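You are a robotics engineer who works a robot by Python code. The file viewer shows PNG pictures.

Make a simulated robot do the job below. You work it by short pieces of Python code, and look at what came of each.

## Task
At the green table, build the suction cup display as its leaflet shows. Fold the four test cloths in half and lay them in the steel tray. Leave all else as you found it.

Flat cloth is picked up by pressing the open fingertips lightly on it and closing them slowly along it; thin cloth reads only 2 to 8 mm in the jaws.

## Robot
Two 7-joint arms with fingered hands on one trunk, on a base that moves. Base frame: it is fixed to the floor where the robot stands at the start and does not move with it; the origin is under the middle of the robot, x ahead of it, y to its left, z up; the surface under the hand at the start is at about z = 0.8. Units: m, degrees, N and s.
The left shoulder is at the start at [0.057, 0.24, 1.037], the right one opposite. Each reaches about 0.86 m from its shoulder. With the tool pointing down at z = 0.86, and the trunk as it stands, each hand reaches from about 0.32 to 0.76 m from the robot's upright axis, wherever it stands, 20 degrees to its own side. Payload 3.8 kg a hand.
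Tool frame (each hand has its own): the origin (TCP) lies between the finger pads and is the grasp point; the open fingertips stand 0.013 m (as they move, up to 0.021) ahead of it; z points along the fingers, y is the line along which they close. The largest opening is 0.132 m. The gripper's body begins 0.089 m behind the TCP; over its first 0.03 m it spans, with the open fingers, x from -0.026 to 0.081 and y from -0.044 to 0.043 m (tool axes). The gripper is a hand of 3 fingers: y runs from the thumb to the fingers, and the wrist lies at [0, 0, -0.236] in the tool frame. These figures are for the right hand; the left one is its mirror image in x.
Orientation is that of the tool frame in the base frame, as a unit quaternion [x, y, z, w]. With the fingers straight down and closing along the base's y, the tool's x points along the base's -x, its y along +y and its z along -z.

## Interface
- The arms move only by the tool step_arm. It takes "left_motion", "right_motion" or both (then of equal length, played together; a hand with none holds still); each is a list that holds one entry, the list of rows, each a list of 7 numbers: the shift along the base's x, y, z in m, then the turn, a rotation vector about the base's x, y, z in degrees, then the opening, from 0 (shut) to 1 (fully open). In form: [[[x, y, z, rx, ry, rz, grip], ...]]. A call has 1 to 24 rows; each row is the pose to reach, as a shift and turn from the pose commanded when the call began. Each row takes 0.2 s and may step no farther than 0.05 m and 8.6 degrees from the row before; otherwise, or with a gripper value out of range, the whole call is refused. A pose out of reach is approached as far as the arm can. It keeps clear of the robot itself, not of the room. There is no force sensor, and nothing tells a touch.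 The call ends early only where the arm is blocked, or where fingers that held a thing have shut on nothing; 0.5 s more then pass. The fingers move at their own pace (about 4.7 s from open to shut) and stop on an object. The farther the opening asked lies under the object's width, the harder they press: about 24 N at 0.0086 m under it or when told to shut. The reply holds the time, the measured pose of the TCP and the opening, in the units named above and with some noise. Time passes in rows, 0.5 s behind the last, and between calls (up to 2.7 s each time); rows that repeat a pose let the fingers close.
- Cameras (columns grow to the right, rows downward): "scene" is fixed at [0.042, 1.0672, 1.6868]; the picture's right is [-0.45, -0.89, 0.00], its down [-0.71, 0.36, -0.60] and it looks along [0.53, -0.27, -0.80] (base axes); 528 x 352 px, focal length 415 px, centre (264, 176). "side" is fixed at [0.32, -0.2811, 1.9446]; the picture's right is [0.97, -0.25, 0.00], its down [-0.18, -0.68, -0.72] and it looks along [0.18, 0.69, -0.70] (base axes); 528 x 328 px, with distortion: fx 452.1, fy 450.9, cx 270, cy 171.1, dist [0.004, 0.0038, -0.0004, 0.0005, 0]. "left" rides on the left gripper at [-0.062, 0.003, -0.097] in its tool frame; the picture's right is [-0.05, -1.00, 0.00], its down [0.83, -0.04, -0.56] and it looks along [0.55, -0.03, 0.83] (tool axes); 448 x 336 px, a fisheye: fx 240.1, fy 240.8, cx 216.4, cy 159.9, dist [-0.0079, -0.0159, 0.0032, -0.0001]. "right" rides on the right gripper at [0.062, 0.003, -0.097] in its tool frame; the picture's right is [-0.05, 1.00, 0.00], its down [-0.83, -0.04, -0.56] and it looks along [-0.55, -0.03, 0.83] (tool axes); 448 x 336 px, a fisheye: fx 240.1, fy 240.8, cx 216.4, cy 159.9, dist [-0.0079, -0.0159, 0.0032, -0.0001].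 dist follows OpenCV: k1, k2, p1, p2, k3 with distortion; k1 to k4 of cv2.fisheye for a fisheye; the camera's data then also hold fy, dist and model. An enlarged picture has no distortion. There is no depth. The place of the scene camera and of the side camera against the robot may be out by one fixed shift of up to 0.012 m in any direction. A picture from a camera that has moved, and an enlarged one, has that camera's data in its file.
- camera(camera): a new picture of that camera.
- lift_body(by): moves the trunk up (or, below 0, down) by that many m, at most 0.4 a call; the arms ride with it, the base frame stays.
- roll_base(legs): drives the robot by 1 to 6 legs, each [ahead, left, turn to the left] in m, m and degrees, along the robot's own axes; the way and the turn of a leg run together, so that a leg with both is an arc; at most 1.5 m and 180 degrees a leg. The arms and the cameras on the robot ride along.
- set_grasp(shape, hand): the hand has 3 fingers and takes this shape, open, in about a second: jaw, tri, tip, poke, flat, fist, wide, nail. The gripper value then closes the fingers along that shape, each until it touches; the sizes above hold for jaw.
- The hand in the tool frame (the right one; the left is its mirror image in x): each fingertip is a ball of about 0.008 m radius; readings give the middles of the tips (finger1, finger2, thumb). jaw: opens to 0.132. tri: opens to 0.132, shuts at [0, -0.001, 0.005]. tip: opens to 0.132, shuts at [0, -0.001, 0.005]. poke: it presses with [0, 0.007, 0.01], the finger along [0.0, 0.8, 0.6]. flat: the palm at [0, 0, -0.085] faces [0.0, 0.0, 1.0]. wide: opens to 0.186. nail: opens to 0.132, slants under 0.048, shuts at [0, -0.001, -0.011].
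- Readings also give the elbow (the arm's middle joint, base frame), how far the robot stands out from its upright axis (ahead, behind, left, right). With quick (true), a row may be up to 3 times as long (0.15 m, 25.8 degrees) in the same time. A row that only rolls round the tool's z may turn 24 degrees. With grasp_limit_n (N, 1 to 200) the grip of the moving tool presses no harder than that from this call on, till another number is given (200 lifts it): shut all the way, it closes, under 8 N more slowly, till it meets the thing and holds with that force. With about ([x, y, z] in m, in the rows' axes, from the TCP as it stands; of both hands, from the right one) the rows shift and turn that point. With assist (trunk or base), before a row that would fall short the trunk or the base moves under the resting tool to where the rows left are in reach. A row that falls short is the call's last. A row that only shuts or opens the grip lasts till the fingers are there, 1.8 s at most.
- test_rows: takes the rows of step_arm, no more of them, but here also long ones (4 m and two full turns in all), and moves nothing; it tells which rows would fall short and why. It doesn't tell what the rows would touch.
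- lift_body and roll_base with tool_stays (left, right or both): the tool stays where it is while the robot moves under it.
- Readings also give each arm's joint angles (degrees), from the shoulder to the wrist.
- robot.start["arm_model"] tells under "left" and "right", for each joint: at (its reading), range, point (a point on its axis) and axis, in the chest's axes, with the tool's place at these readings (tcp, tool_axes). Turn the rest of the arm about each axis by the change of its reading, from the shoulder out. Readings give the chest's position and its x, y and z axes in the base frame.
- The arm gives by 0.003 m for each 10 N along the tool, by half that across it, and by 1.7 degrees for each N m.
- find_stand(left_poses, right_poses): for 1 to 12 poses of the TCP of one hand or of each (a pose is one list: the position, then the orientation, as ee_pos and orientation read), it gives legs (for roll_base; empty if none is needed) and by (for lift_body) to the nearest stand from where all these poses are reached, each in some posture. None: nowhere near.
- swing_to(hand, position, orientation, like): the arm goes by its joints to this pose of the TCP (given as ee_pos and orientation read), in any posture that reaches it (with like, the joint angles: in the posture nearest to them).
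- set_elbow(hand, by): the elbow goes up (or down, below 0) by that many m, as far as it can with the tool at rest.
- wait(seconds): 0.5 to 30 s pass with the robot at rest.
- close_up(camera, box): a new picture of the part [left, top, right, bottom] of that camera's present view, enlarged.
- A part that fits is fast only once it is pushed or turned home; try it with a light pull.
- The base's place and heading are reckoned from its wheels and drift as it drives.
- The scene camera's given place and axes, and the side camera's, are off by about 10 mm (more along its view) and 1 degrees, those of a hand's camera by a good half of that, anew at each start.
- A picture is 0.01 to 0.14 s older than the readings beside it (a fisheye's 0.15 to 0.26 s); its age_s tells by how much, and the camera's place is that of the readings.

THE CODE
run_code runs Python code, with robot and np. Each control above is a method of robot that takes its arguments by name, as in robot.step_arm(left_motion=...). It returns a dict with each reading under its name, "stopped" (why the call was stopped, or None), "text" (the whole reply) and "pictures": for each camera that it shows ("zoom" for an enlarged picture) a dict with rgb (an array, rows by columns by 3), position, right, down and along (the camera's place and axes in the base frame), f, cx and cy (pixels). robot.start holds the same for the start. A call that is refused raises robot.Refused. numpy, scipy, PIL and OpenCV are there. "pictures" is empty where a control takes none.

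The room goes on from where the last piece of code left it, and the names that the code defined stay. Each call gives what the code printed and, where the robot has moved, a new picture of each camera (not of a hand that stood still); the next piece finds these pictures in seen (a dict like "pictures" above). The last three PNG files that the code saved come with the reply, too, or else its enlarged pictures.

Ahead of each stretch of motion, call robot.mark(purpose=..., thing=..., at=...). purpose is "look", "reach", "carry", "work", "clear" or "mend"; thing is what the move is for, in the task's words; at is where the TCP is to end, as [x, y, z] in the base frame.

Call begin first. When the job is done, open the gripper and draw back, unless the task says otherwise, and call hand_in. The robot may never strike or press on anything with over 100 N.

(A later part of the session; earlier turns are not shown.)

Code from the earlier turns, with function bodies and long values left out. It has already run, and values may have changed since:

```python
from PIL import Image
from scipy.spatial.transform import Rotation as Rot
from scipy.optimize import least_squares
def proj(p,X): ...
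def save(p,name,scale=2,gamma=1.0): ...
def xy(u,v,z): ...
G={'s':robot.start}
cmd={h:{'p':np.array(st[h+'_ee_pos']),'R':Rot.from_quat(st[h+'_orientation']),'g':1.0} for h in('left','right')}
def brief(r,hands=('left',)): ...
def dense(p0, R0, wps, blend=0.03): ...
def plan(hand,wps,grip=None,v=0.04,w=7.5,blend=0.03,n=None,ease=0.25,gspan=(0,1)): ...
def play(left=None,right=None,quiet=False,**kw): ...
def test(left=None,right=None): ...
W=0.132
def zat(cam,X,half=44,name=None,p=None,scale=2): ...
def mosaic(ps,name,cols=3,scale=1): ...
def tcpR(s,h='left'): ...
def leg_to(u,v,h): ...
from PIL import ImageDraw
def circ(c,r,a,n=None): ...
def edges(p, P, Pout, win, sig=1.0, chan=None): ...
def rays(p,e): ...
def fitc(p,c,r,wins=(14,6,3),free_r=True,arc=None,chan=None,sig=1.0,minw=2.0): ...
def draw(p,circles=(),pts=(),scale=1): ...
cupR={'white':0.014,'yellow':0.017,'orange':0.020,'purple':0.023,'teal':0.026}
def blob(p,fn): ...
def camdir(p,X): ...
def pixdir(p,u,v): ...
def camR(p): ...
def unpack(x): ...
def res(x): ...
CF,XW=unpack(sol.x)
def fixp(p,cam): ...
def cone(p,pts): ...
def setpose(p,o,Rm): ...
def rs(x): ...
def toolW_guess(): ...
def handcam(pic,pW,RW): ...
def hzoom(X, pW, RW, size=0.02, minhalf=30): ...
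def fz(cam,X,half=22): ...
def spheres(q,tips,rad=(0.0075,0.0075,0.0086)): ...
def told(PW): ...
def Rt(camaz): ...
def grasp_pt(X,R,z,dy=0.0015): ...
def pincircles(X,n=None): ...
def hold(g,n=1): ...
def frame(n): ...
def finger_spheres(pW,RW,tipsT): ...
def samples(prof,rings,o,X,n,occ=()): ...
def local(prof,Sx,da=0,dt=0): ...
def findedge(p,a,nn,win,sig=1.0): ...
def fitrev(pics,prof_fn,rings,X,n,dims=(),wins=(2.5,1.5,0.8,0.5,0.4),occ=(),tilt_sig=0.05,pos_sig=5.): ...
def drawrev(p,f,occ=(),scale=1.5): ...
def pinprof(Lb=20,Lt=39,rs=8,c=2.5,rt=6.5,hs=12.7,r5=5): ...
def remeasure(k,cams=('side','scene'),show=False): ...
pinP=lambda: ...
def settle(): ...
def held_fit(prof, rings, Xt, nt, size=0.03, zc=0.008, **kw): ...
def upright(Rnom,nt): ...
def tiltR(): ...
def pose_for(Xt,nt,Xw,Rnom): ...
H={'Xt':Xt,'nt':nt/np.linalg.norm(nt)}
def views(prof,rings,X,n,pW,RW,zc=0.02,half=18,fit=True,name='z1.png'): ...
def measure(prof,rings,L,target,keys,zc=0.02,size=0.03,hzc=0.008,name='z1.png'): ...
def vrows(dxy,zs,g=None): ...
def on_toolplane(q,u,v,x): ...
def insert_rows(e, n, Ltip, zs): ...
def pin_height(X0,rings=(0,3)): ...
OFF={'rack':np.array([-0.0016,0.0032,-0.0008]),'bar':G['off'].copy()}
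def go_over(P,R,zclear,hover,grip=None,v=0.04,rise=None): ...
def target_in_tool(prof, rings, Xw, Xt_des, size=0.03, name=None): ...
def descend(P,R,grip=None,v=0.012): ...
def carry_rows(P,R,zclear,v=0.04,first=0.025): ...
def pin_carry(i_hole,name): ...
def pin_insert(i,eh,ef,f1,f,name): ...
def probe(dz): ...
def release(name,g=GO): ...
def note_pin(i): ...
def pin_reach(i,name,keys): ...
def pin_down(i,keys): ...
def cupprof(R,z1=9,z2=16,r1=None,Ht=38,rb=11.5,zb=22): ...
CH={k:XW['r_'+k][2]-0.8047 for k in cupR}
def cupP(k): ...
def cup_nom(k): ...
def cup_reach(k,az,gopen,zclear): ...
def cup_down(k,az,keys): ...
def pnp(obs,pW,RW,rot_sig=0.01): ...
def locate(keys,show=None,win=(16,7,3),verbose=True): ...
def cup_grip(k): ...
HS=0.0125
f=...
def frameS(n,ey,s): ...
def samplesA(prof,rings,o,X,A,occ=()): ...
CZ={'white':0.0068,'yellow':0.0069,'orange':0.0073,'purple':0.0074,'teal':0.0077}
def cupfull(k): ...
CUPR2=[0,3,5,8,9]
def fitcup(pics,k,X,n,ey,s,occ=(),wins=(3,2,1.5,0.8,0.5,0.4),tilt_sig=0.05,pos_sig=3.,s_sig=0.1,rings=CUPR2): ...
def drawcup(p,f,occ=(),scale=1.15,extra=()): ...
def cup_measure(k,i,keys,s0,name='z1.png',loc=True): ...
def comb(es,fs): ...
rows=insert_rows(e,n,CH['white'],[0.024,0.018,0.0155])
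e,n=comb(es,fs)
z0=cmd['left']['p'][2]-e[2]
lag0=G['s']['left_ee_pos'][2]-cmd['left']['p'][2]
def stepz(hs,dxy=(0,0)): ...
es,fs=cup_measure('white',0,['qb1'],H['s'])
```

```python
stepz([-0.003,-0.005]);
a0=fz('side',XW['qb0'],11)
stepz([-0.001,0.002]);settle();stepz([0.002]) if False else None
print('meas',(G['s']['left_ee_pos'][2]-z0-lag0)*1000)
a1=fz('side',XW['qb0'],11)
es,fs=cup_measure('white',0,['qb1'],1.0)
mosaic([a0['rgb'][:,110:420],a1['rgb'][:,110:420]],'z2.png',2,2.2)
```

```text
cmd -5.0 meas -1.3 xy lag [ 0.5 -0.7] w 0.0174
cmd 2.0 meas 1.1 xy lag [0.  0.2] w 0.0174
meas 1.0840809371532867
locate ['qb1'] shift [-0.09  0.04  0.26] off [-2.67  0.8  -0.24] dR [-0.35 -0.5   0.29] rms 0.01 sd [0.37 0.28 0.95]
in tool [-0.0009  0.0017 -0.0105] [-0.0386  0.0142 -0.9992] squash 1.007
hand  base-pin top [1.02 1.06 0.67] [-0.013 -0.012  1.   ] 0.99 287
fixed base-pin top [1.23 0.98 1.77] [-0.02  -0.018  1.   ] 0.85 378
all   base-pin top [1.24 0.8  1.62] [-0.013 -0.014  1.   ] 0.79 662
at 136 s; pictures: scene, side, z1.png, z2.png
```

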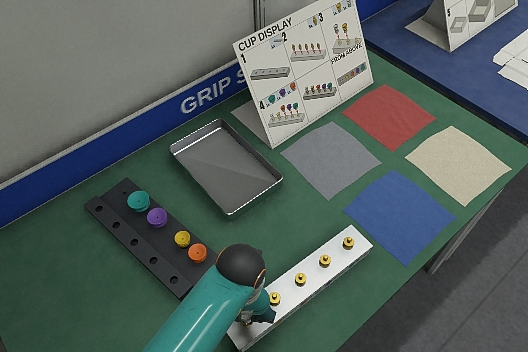

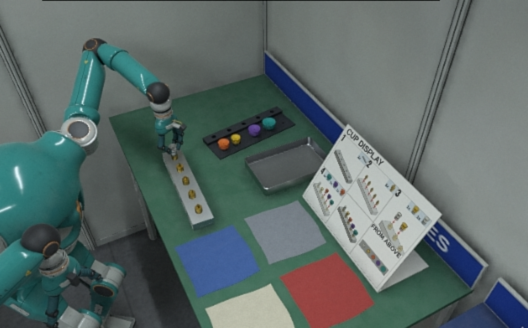

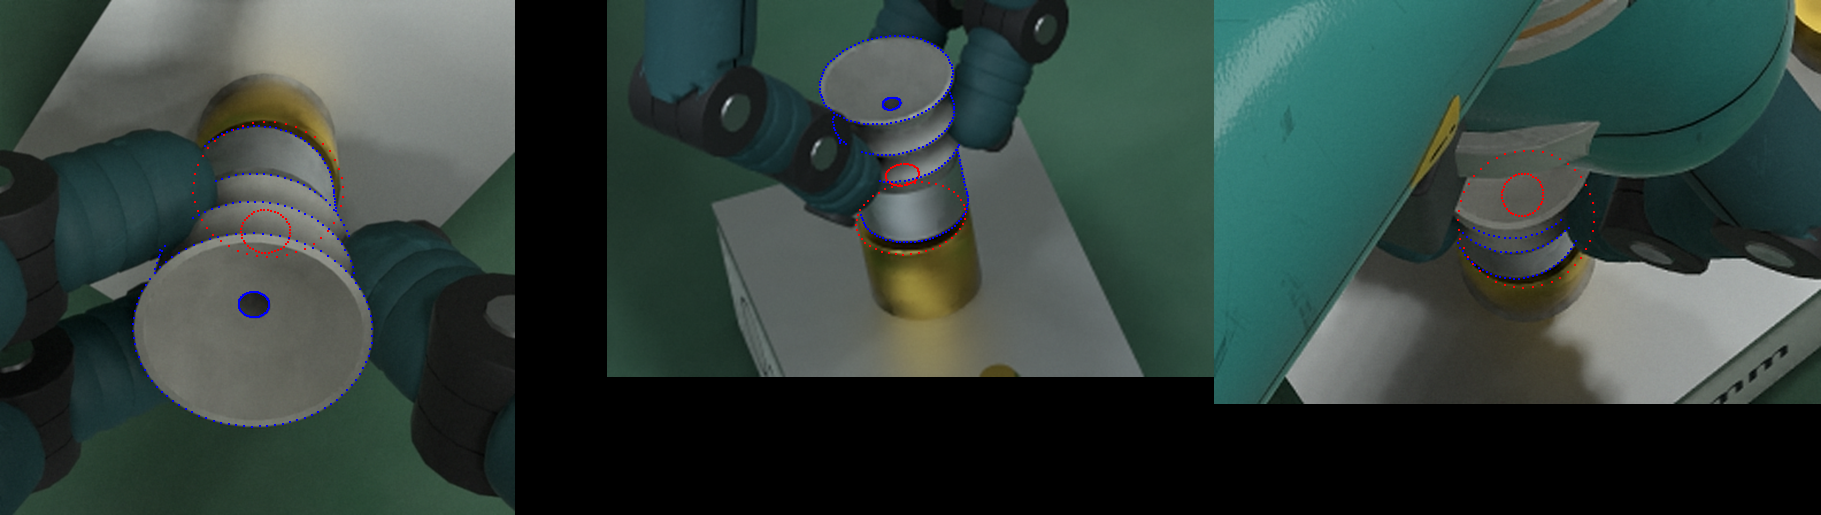

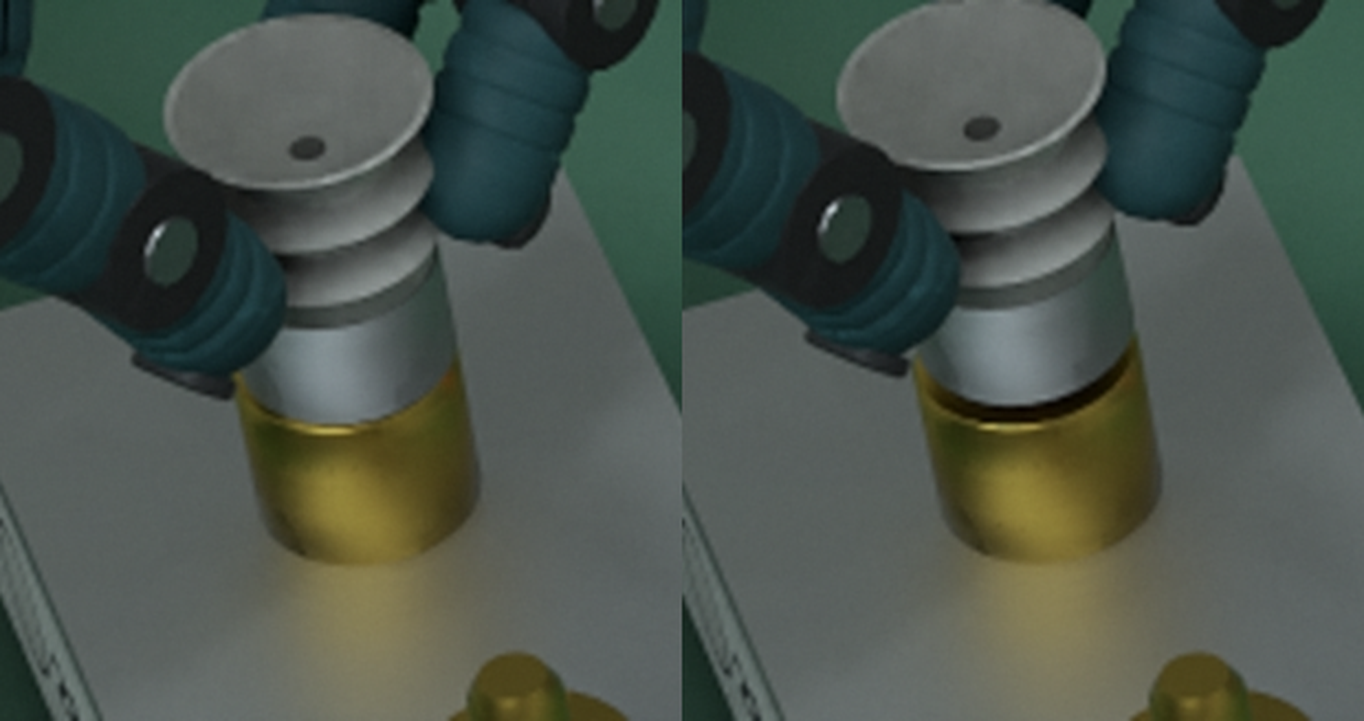

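```python
robot.mark(purpose='mend',thing='white suction cup, press home again',at=[float(cmd['left']['p'][0]),float(cmd['left']['p'][1]),float(z0)])
lag0=0.0001;shots=[]
for h in(0.006,0.011,0.016):
    stepz([h]);shots.append(fz('side',XW['qb0']+[0,0,0.008],13)['rgb'][:,130:400])
settle()
mosaic(shots,'z2.png',3,1.8)
es,fs=cup_measure('white',0,['qb1'],0.85)
```

```text
cmd 6.0 meas 6.0 xy lag [ 0.  -0.1] w 0.0174
cmd 11.0 meas 11.4 xy lag [-0.1 -0.1] w 0.0174
cmd 16.0 meas 15.7 xy lag [0.1 0.1] w 0.0174
locate ['qb1'] shift [-0.08 -0.13 -0.18] off [-2.75  0.67 -0.43] dR [-0.35 -0.5   0.29] rms 0.01 sd [0.39 0.31 1.04]
in tool [-0.0009  0.0017 -0.0105] [-0.0384  0.0126 -0.9992] squash 1.005
hand  base-pin top [ 1.13  0.94 14.73] [-0.014 -0.013  1.   ] 0.99 287
fixed base-pin top [ 1.28  1.05 15.41] [-0.021 -0.015  1.   ] 0.84 395
all   base-pin top [ 1.26  0.76 15.47] [-0.015 -0.014  1.   ] 0.77 676
at 138 s; pictures: scene, left, side, z2.png, z1.png
```

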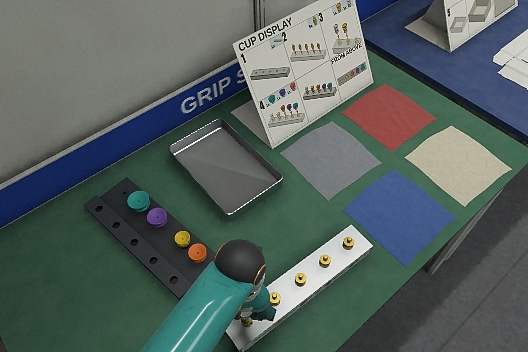

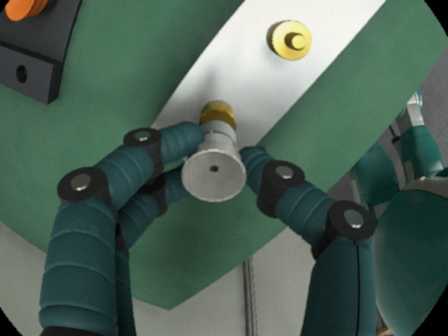

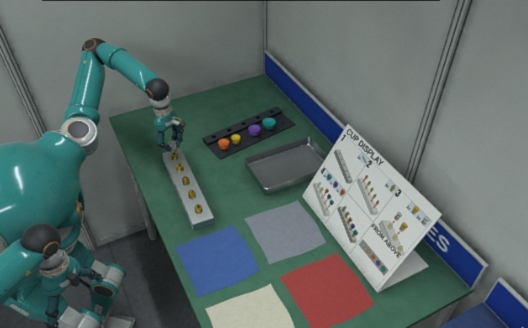

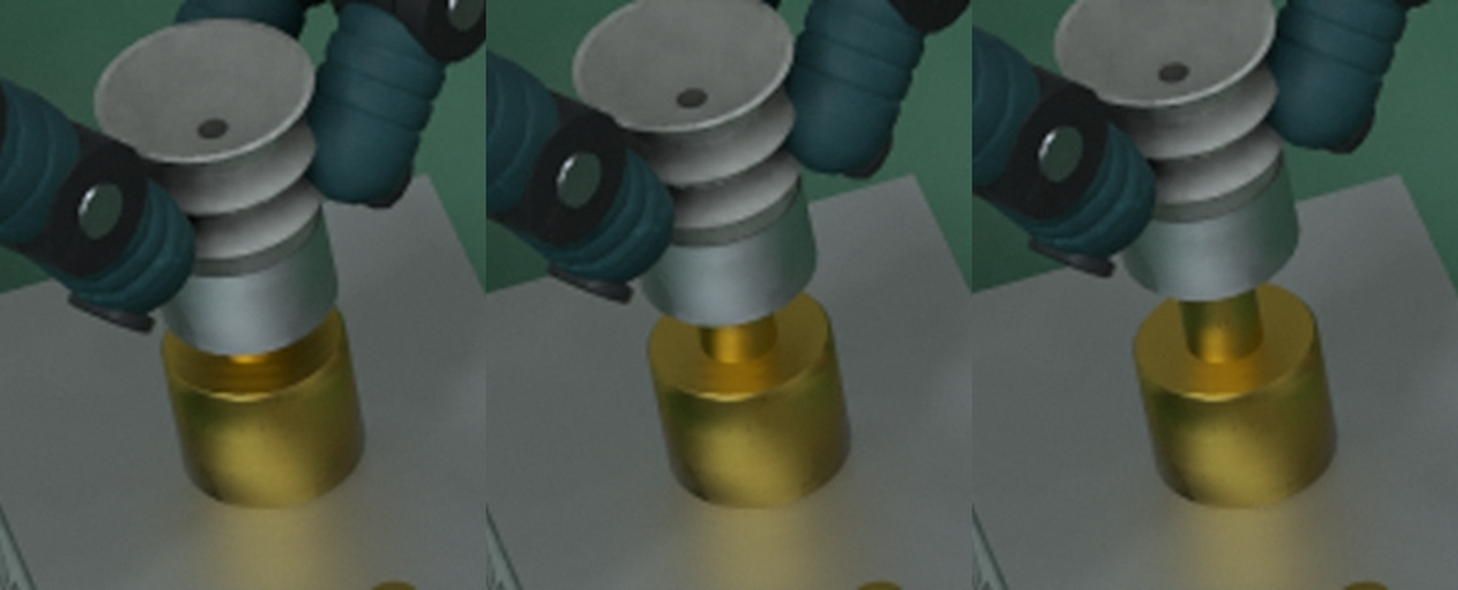

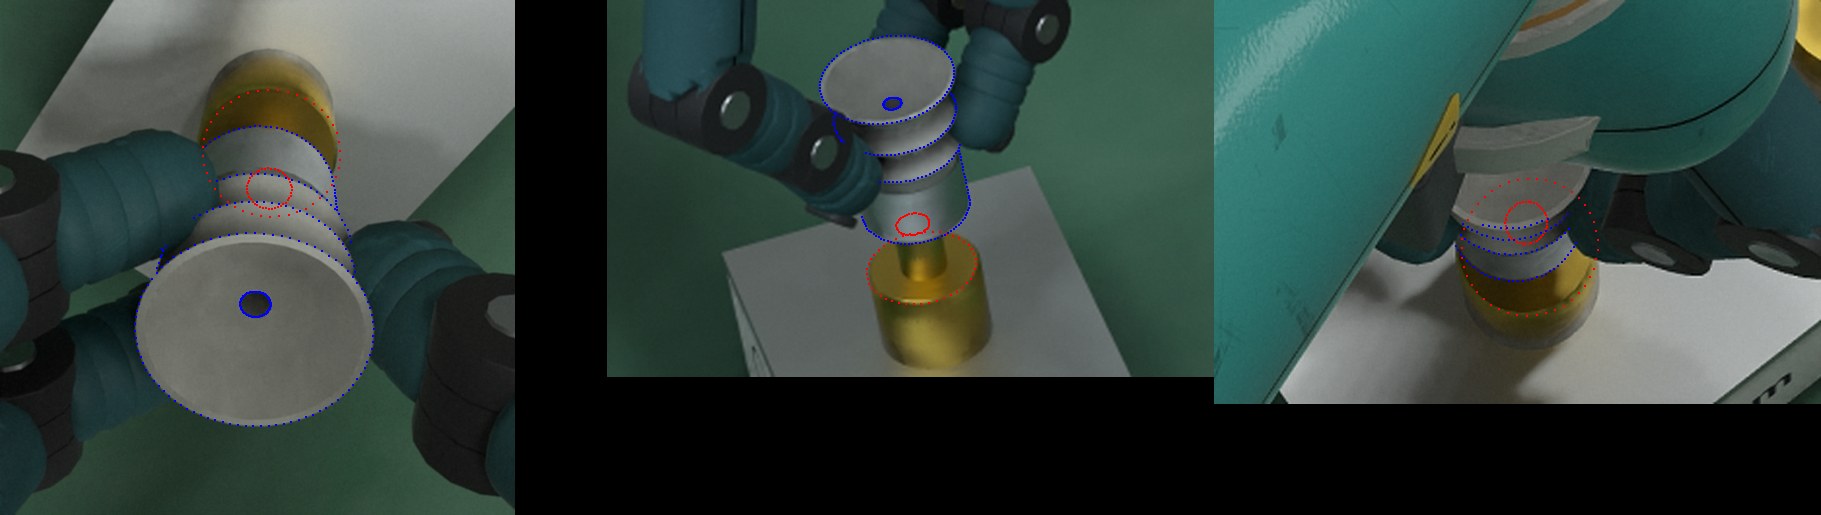

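```python
def refit_pin(i,cupf=None):
    X0=XW['qb%d'%i];pW,RW=toolW_guess();occ=finger_spheres(pW,RW,G['s']['left_fingertips'])
    if cupf is not None: occ=occ+[(cupf['X']-cupf['n']*d,r) for d,r in((0.002,0.018),(0.012,0.016),(0.022,0.014),(0.03,0.0135))]
    a=fz('side',X0,14);b=fz('scene',X0,20);f=fitrev([a,b],pinP,[0,3,5],X0,[0,0,1],occ=occ,tilt_sig=0.003,pos_sig=1.)
    print('pin',i,'vs hole',((f['X']-XW['h%d'%i])*1000).round(2),round(f['inl'],2),f['N']);return f['X']
Xp=refit_pin(0,fs[2]);d=Xp-XW['qb0'];XW['qb0']=np.r_[Xp[:2],XW['qb0'][2]]
e,n=comb(es,fs);e=e-d*[1,1,0];print(e)
z0=cmd['left']['p'][2]-e[2]
rows=insert_rows(e,n,CH['white'],[0.013,0.009,0.004,0.0,-0.005,-0.010,-0.013,-0.013])
robot.mark(purpose='work',thing='white suction cup onto its pin',at=[float(cmd['left']['p'][0]),float(cmd['left']['p'][1]),float(z0)])
r=play(left=rows);print('meas',(r['left_ee_pos'][2]-z0)*1000,r['left_fingertips'])
settle();a0=fz('side',XW['qb0']+[0,0,0.008],13)
es,fs=cup_measure('white',0,['qb1'],1.0)
```

```text
pin 0 vs hole [ 0.83 -0.34 20.4 ] 0.81 221
[0.0005 0.0006 0.0152]
t 139.8 stopped None | left p [0.2981 0.9819 0.8776] (cmd [0.2976 0.9823 0.8679]) z-axis [ 0.031 -0.018 -0.999] w 0.0197 q [ 98 133 -66 137 -69  77 -80] elbow(uv) [0.39 1.16 1.16] | base [-0.1709, 0.7691, -27.4] chest [-0.1249, 0.7462, 1.0307]
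meas -3.2118013628383846 [[-0.0119, 0.0145, 0.0049], [0.012, 0.014, 0.0042], [0.0001, -0.0171, 0.0034]]
locate ['qb1'] shift [0.39 0.31 0.14] off [-2.36  0.98 -0.28] dR [-0.35 -0.5   0.29] rms 0.02 sd [0.37 0.28 0.92]
in tool [-0.0013  0.0012 -0.0128] [-0.0593  0.0124 -0.9982] squash 1.005
hand  base-pin top [ 0.14 -0.18 -1.4 ] [ 0.009 -0.011  1.   ] 0.98 291
fixed base-pin top [ 0.27 -0.35 -0.8 ] [ 0.    -0.015  1.   ] 0.91 375
all   base-pin top [ 0.34 -0.31 -1.1 ] [ 0.003 -0.009  1.   ] 0.86 662
at 140 s; pictures: scene, left, side, z1.png
```

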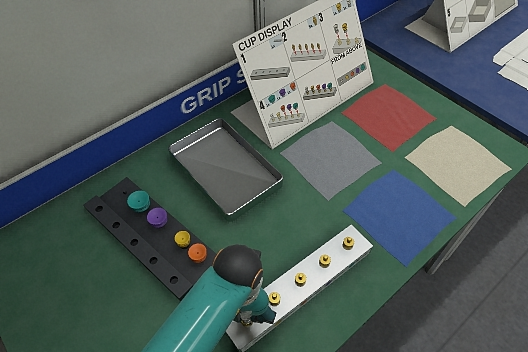

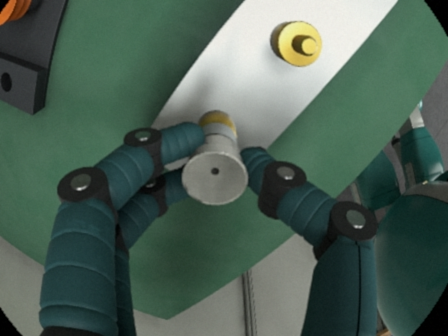

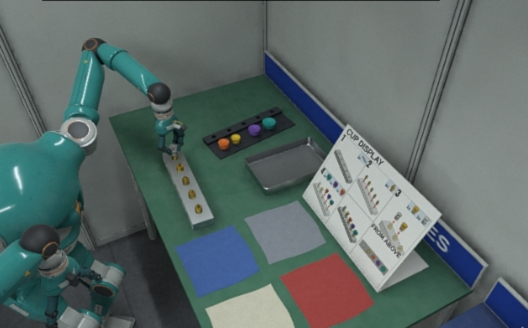

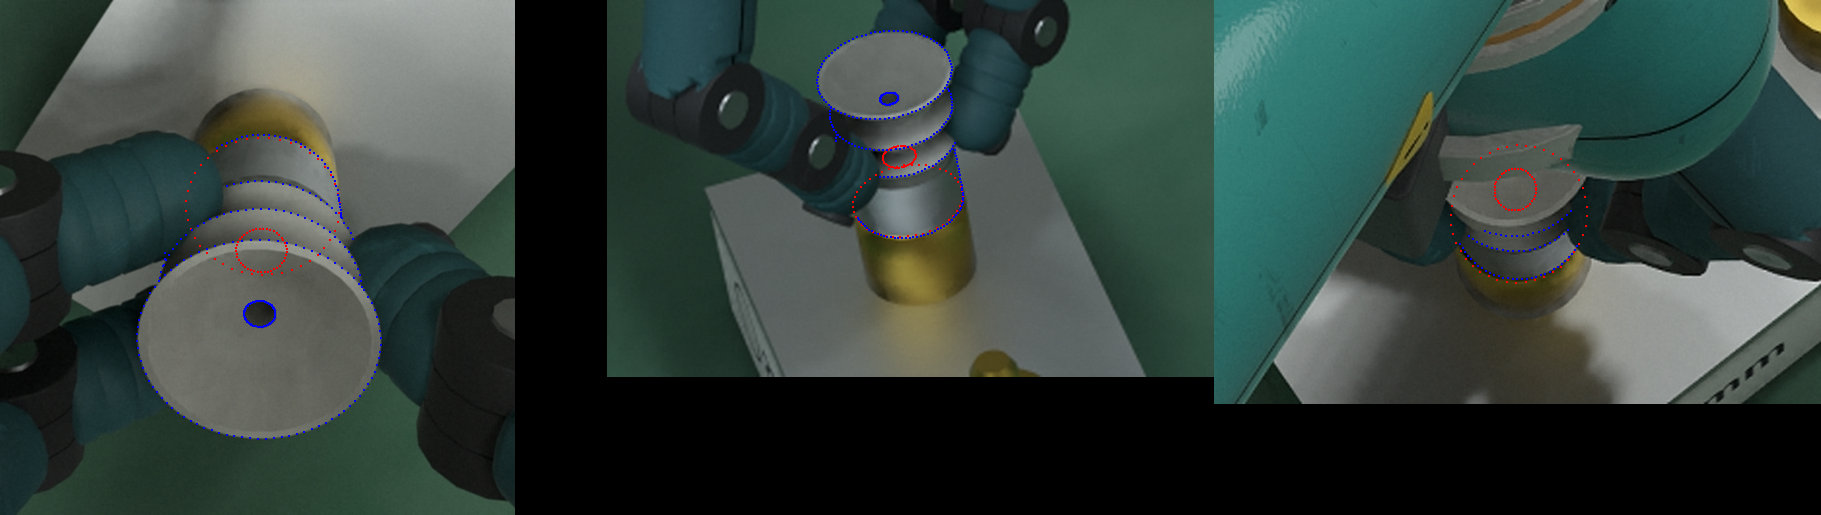

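```python
a0=fz('side',XW['qb0'],11)
stepz([-0.006,-0.0018]);settle();a1=fz('side',XW['qb0'],11)
stepz([-0.0002]);settle();a2=fz('side',XW['qb0'],11)
print('meas',(G['s']['left_ee_pos'][2]-z0)*1000)
es,fs=cup_measure('white',0,['qb1'],1.0)
mosaic([a0['rgb'][:,130:400],a1['rgb'][:,130:400],a2['rgb'][:,130:400]],'z2.png',3,1.9)
```

```text
cmd -1.8 meas -1.9 xy lag [ 0.2 -0.1] w 0.0191
cmd -0.2 meas -0.4 xy lag [ 0.1 -0.2] w 0.0191
meas -0.2118013628383819
locate ['qb1'] shift [ 0.02 -0.04 -0.15] off [-2.34  0.95 -0.43] dR [-0.35 -0.5   0.29] rms 0.01 sd [0.37 0.28 0.94]
in tool [-0.0013  0.0017 -0.0114] [-0.056   0.0295 -0.998 ] squash 1.006
hand  base-pin top [-0.49 -0.32  0.3 ] [0.03  0.003 1.   ] 0.99 287
fixed base-pin top [-0.12 -0.26  0.89] [0.021 0.001 1.   ] 0.9 393
all   base-pin top [-0.22 -0.45  0.94] [0.028 0.001 1.   ] 0.88 672
at 143 s; pictures: scene, left, side, z1.png, z2.png
```

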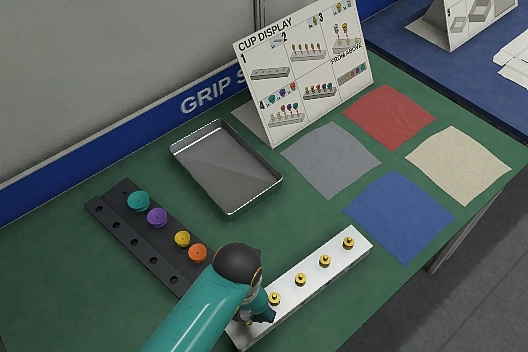

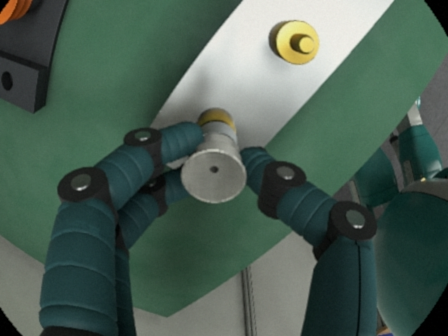

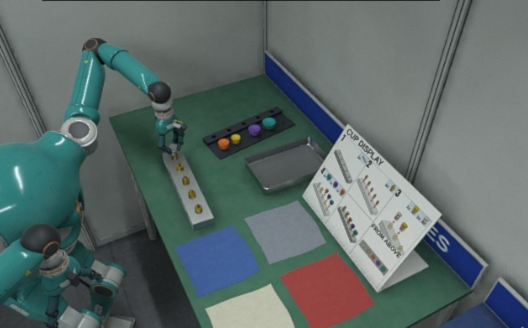

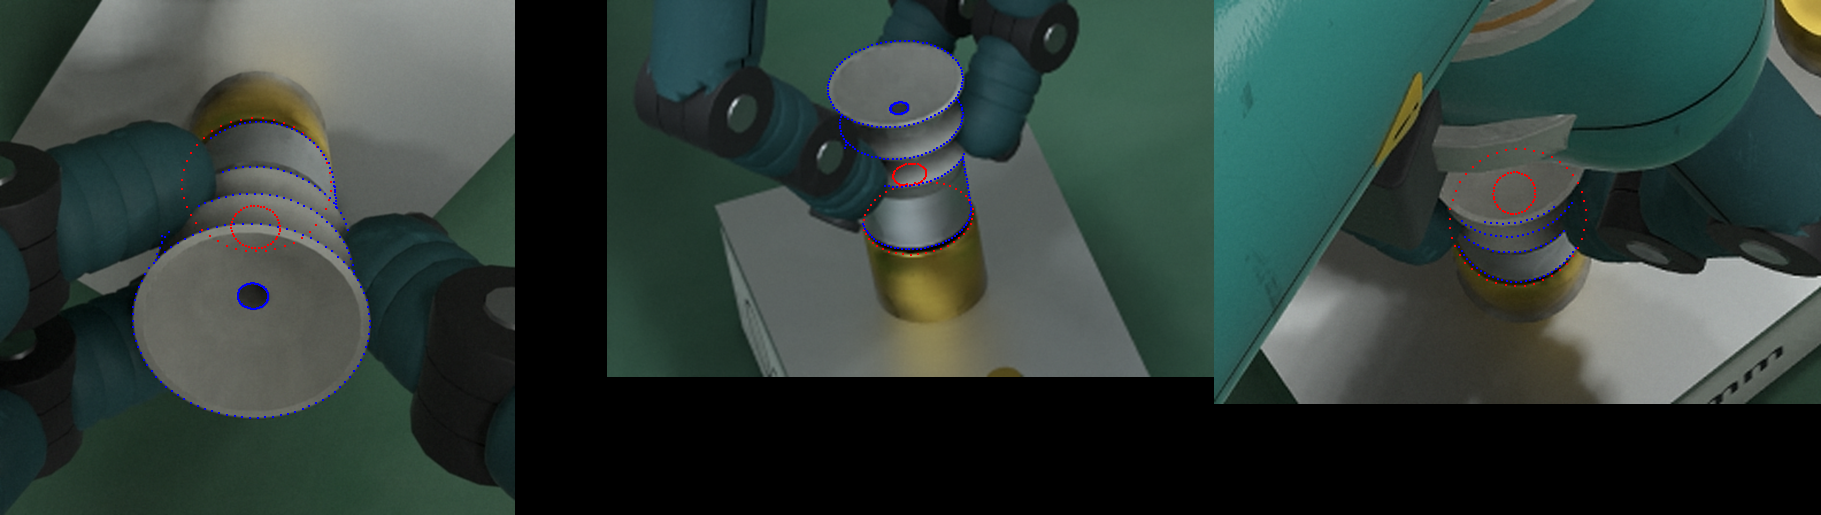

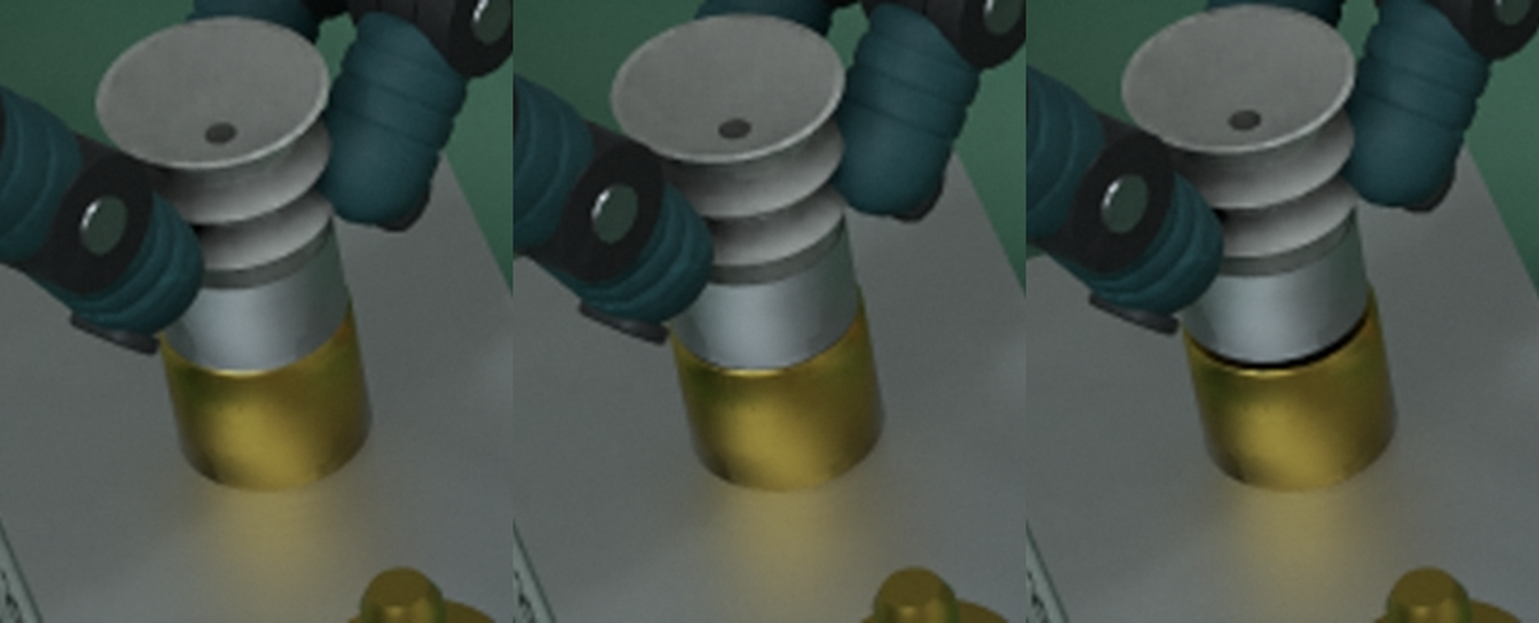

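```python
stepz([-0.004,-0.002])
OFF['bar']=G['off'].copy();dRbar=G['dR']
release('white suction cup',g=0.039/W)
OFF['rack']=np.array([-0.0025,0.0028,0.0005]);G['dR']=Rot.from_rotvec([-0.3,-0.6,0.3],degrees=True)
def note_cup(k,i):
    X0=XW['qb%d'%i]+[0,0,CH[k]];a=fz('side',X0-[0,0,0.025],18);b=fz('scene',X0-[0,0,0.025],26)
    occ=finger_spheres(*toolW_guess(),G['s']['left_fingertips'])
    f=fitcup([a,b],k,X0,[0,0,1],[1,0,0],1.0,occ,s_sig=0.02);print(k,'rim vs hole',((f['X']-XW['h%d'%i])*1000).round(2),'expected z',round((0.02+CH[k])*1000,1),f['n'].round(3),'round %.3f'%f['s'],round(f['inl'],2))
    XW['r_'+k]=f['X'];XW['c_'+k]=f['X']-f['n']*CZ[k]
    return [drawcup(a,f,occ,1),drawcup(b,f,occ,1)]
if cup_reach('yellow',-30,0.040,0.92):
    mosaic(note_cup('white',0),'z3.png',2)
    ok=cup_down('yellow',-30,['r_yellow','c_yellow','r_purple','c_purple','r_teal','c_teal','r_orange','c_orange','rh0','rh1','rh2']);print(ok)
```

```text
cmd -2.0 meas -1.8 xy lag [ 0.3 -0.1] w 0.0191
11 True
t 147.3 stopped None | left p [0.5347 1.029  0.8743] (cmd [0.5345 1.0291 0.8741]) z-axis [ 0.012  0.041 -0.999] w 0.0391 q [ 95 100 -62  78 -81  93 -76] elbow(uv) [0.52 1.06 1.09] | base [-0.1709, 0.7691, -27.4] chest [-0.1235, 0.7467, 1.0299]
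white rim vs hole [ 0.79 -0.79 56.44] expected z 57.3 [ 0.001 -0.012  1.   ] round 1.000 0.89
locate ['r_yellow', 'c_yellow', 'r_purple', 'c_purple', 'r_orange', 'c_orange', 'rh0', 'rh2'] shift [-0.19  0.75 -1.05] off [-2.69  3.55 -0.55] dR [-0.46 -0.66  0.34] rms 0.36 sd [0.16 0.15 0.17]
cup seen at [ 0.11 -0.06  0.26] 1.0
t 149.0 stopped None | left p [0.535  1.028  0.8332] (cmd [0.5348 1.0283 0.8332]) z-axis [ 0.014  0.038 -0.999] w 0.0391 q [ 91  99 -64  79 -81  87 -76] elbow(uv) [0.52 1.06 1.08] | base [-0.1709, 0.7691, -27.4] chest [-0.1235, 0.7468, 1.0299]
in tool [-0.      0.0031 -0.0098] want [-0.0004  0.0028 -0.0103] 1.0
True
at 150 s; pictures: scene, left, side, z3.png, z1.png, z2.png
```

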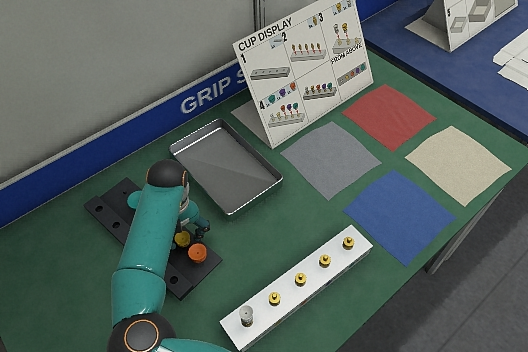

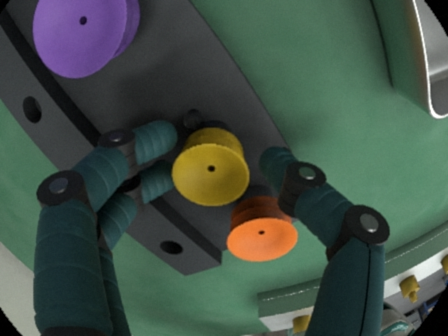

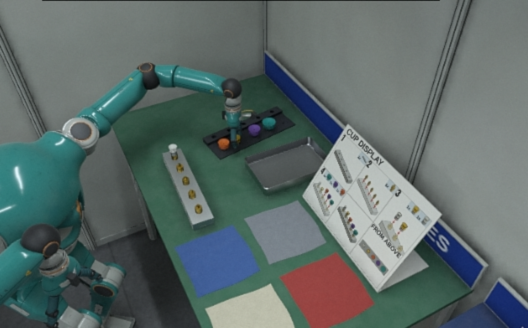

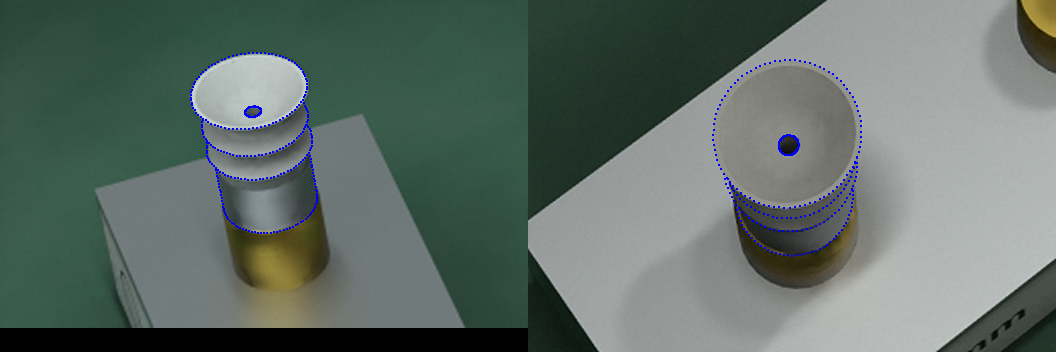

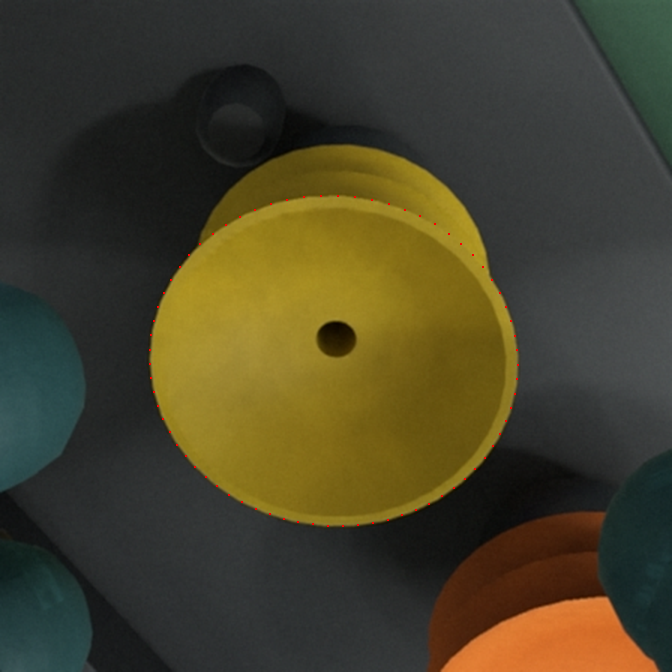

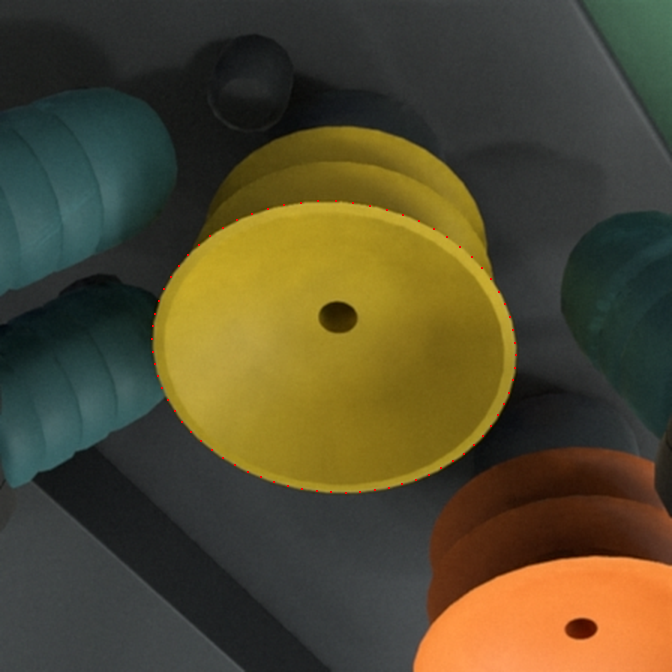

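```python
CHm=dict(CH)
def cup_grip(k,force=10):
    r=play(left=hold(0.0),quiet=True,grasp_limit_n=force);print('grip',r['left_width'],r['left_fingertips'])
    H['Xt'],H['nt']=cup_nom(k);G['held']=[(np.array([0,0.002,-0.008]),cupR[k]+0.002),(np.array([0,0.002,0.015]),0.014)]
    pW,RW=toolW_guess();ey=RW.apply([0,1,0]);occ=finger_spheres(pW,RW,G['s']['left_fingertips'])[:27]
    X=pW+RW.apply(H['Xt']);n=RW.apply(H['nt']);q=hzoom(X-n*0.012,pW,RW,max(0.03,cupR[k]*1.7))
    f1=max([fitcup([q],k,X+ey*dy,n,ey,s,occ) for s in(1.0,0.92,0.84,0.76) for dy in(0,-0.0015)],key=lambda f:f['inl']*f['N'])
    H['Xt'],H['nt'],H['s']=RW.inv().apply(f1['X']-pW),RW.inv().apply(f1['n']),f1['s'];print('held',H['Xt'],H['nt'],'squash %.2f'%H['s'],round(f1['inl'],2))
    save(drawcup(q,f1,occ),'z2.png',1);return r['left_width']>0.008 and f1['inl']>0.6
def cup_carry(k,i,keys,az=-60):
    G['off']=OFF['bar'].copy();G['dR']=dRbar
    P,R=pose_for(H['Xt'],H['nt'],XW['qb%d'%i]+[0,0,HS+0.006+CH[k]],Rt(az))
    rows=carry_rows(P,R,0.915);ok=len(rows)<=24 and test(left=rows);print(len(rows),ok)
    if not ok: return None,None
    robot.mark(purpose='carry',thing=k+' suction cup',at=list(map(float,P)))
    r=play(left=rows);settle()
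    return cup_measure(k,i,keys,H['s'])
if cup_grip('yellow'): es,fs=cup_carry('yellow',1,['qb2','qb3','c_white'])
```

```text
grip 0.0229 [[-0.0129, 0.0201, 0.0055], [0.0123, 0.0201, 0.005], [0.0, -0.0183, 0.0043]]
held [ 0.0001  0.0025 -0.0103] [-0.0061  0.0326 -0.9994] squash 0.93 0.95
13 True
t 153.9 stopped None | left p [0.3093 0.9125 0.9013] (cmd [0.3093 0.9125 0.901 ]) z-axis [ 0.017  0.025 -1.   ] w 0.0220 q [ 96 114 -51 133 -68  90 -62] elbow(uv) [0.47 1.11 1.13] | base [-0.1709, 0.7691, -27.4] chest [-0.1235, 0.7468, 1.0299]
locate ['qb2'] shift [-0.54 -0.38 -0.24] off [-2.88  0.57 -0.68] dR [-0.35 -0.5   0.29] rms 0.03 sd [0.4  0.3  1.06]
in tool [ 0.0005  0.0029 -0.0103] [-0.0307  0.0411 -0.9987] squash 0.829
hand  base-pin top [-1.65  0.66 18.33] [ 0.028 -0.012  1.   ] 0.99 286
fixed base-pin top [-1.08  0.31 19.06] [ 0.017 -0.003  1.   ] 0.82 490
all   base-pin top [-1.15  0.29 19.1 ] [ 0.02  -0.009  1.   ] 0.81 771
at 154 s; pictures: scene, left, side, z2.png, z1.png
```

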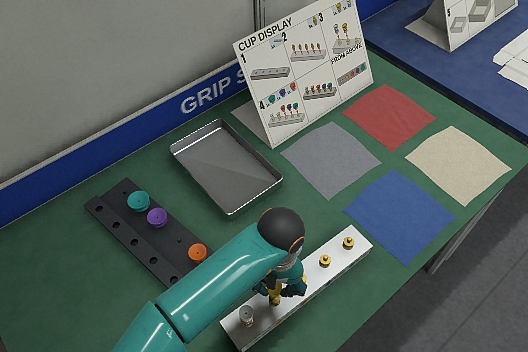

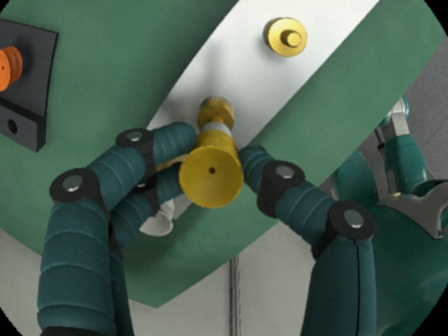

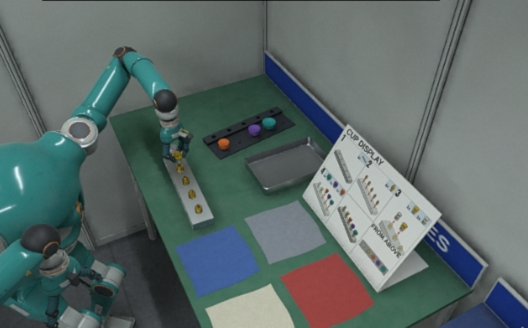

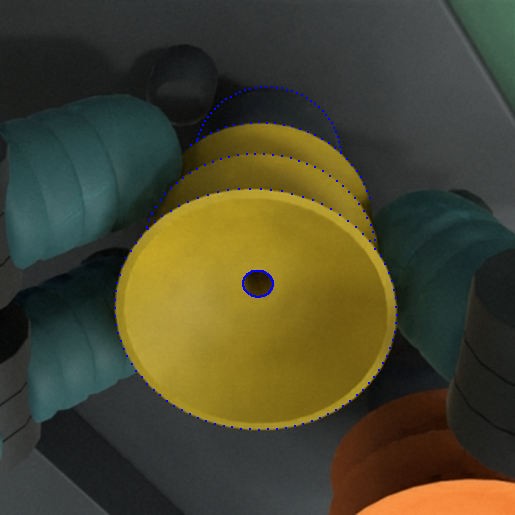

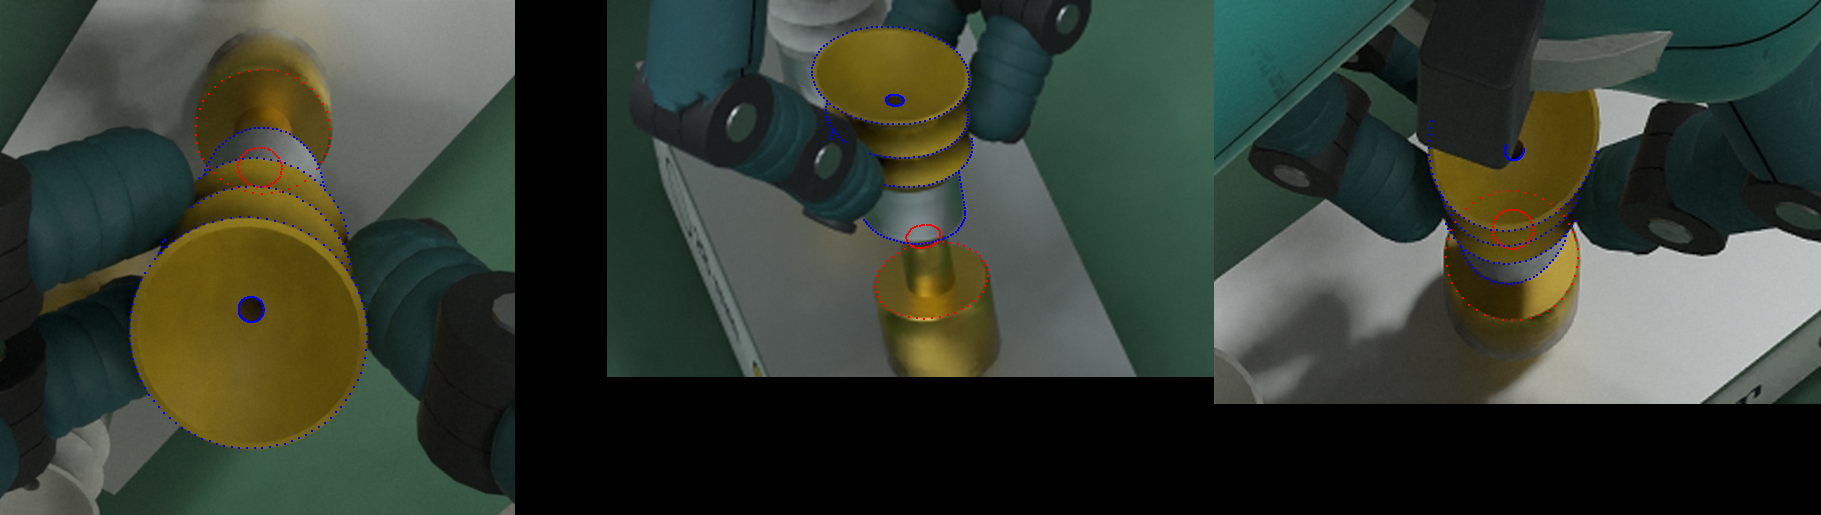

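```python
def cup_insert(k,i,es,fs,keys):
    e,n=comb(es,fs);OFF['bar']=G['off'].copy();z0=cmd['left']['p'][2]-e[2]
    rows=insert_rows(e,n,CH[k],[0.015,0.012,0.008,0.003,-0.001,-0.005,-0.0012])
    if not test(left=rows): return False
    robot.mark(purpose='work',thing=k+' suction cup onto its pin',at=[float(cmd['left']['p'][0]),float(cmd['left']['p'][1]),float(z0)])
    r=play(left=rows);print('meas',round((r['left_ee_pos'][2]-z0)*1000,1));settle()
    es2,fs2=cup_measure(k,i,keys,min(1,H['s']+0.08))
    return np.median([x[2] for x in es2])<0.0005
ok=cup_insert('yellow',1,es,fs,['qb2','qb3']);print(ok)
```

```text
t 156.2 stopped None | left p [0.3098 0.9119 0.8812] (cmd [0.31   0.9123 0.881 ]) z-axis [ 0.038  0.012 -0.999] w 0.0168 q [ 93 115 -52 135 -71  85 -62] elbow(uv) [0.46 1.11 1.13] | base [-0.1709, 0.7691, -27.4] chest [-0.1236, 0.7468, 1.0299]
meas -1.0
locate ['qb2'] shift [-0.06  0.22  0.14] off [-2.95  0.79 -0.53] dR [-0.35 -0.5   0.29] rms 0.01 sd [0.36 0.26 0.94]
in tool [ 0.0039  0.0034 -0.0043] [-0.0401  0.1375 -0.9897] squash 0.787
hand  base-pin top [-4.87  0.66 -7.26] [0.081 0.059 0.995] 0.66 177
fixed base-pin top [-6.49  0.62 -6.33] [0.133 0.085 0.987] 0.6 403
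all   base-pin top [-6.36  0.6  -6.61] [0.13  0.075 0.989] 0.57 579
True
at 157 s; pictures: scene, left, side, z1.png
```

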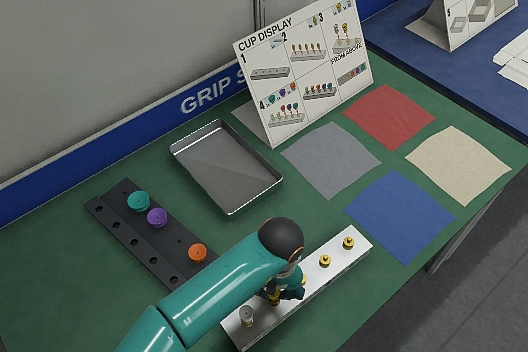

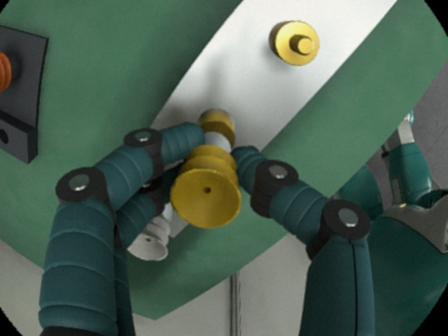

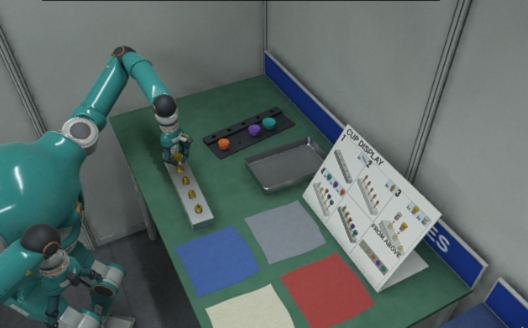

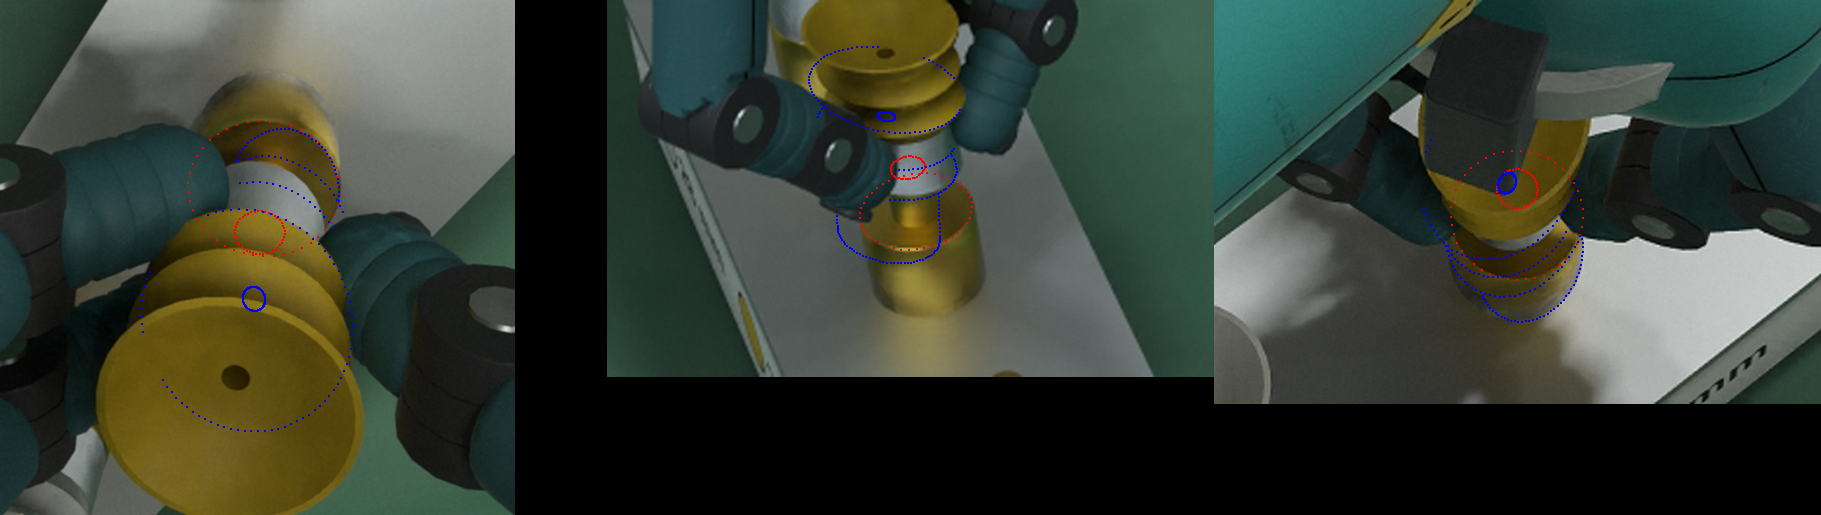

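```python
pW,RW=toolW_guess();ey=RW.apply([0,1,0]);occ=[(c,r-0.0008) for c,r in finger_spheres(pW,RW,G['s']['left_fingertips'])]
print(G['s']['left_fingertips'])
Xg=XW['qb1']+[0,0,0.011+CH['yellow']]
q=hzoom(Xg-[0,0,0.012],pW,RW,0.04);a=fz('side',Xg-[0,0,0.025],18);b=fz('scene',Xg-[0,0,0.025],26)
c=[]
for dz in(-0.002,0,0.002):
    for tx in(-0.1,0,0.1):
        for ty in(0,0.12):
            n=np.array([tx,ty,1]);n/=np.linalg.norm(n)
            c.append(fitcup([q,a],'yellow',XW['qb1']+[0,0,0.011+dz]+n*CH['yellow'],n,ey,0.88,occ,tilt_sig=0.3,wins=(4,3,2,1,0.5,0.4)))
f=max(c,key=lambda f:f['inl']*f['N']);print((f['X']-f['n']*CH['yellow']-XW['qb1'])*1000,f['n'],f['s'],f['inl'],'tool',RW.inv().apply(f['X']-pW),RW.inv().apply(f['n']))
ex=[(XW['qb1'],0.0116),(XW['qb1']+[0,0,HS],0.0035)]
mosaic([drawcup(q,f,occ[:27],extra=ex),drawcup(a,f,occ,extra=ex),drawcup(b,f,occ,extra=ex)],'z1.png',3)
save(fz('side',XW['qb1']+[0,0,0.018],12),'z2.png',2)
```

```text
[[-0.0119, 0.0136, 0.0035], [0.0125, 0.0164, 0.0054], [0.0, -0.0131, 0.0036]]
Traceback (most recent call last):
  File "code72", line 10, in <module>
    n=np.array([tx,ty,1]);n/=np.linalg.norm(n)
                          ^^^^^^^^^^^^^^^^^^^^
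numpy._core._exceptions._UFuncOutputCastingError: Cannot cast ufunc 'divide' output from dtype('float64') to dtype('int64') with casting rule 'same_kind'
at 157 s; pictures: 563_zoom.png, 564_zoom.png, 565_zoom.png
```

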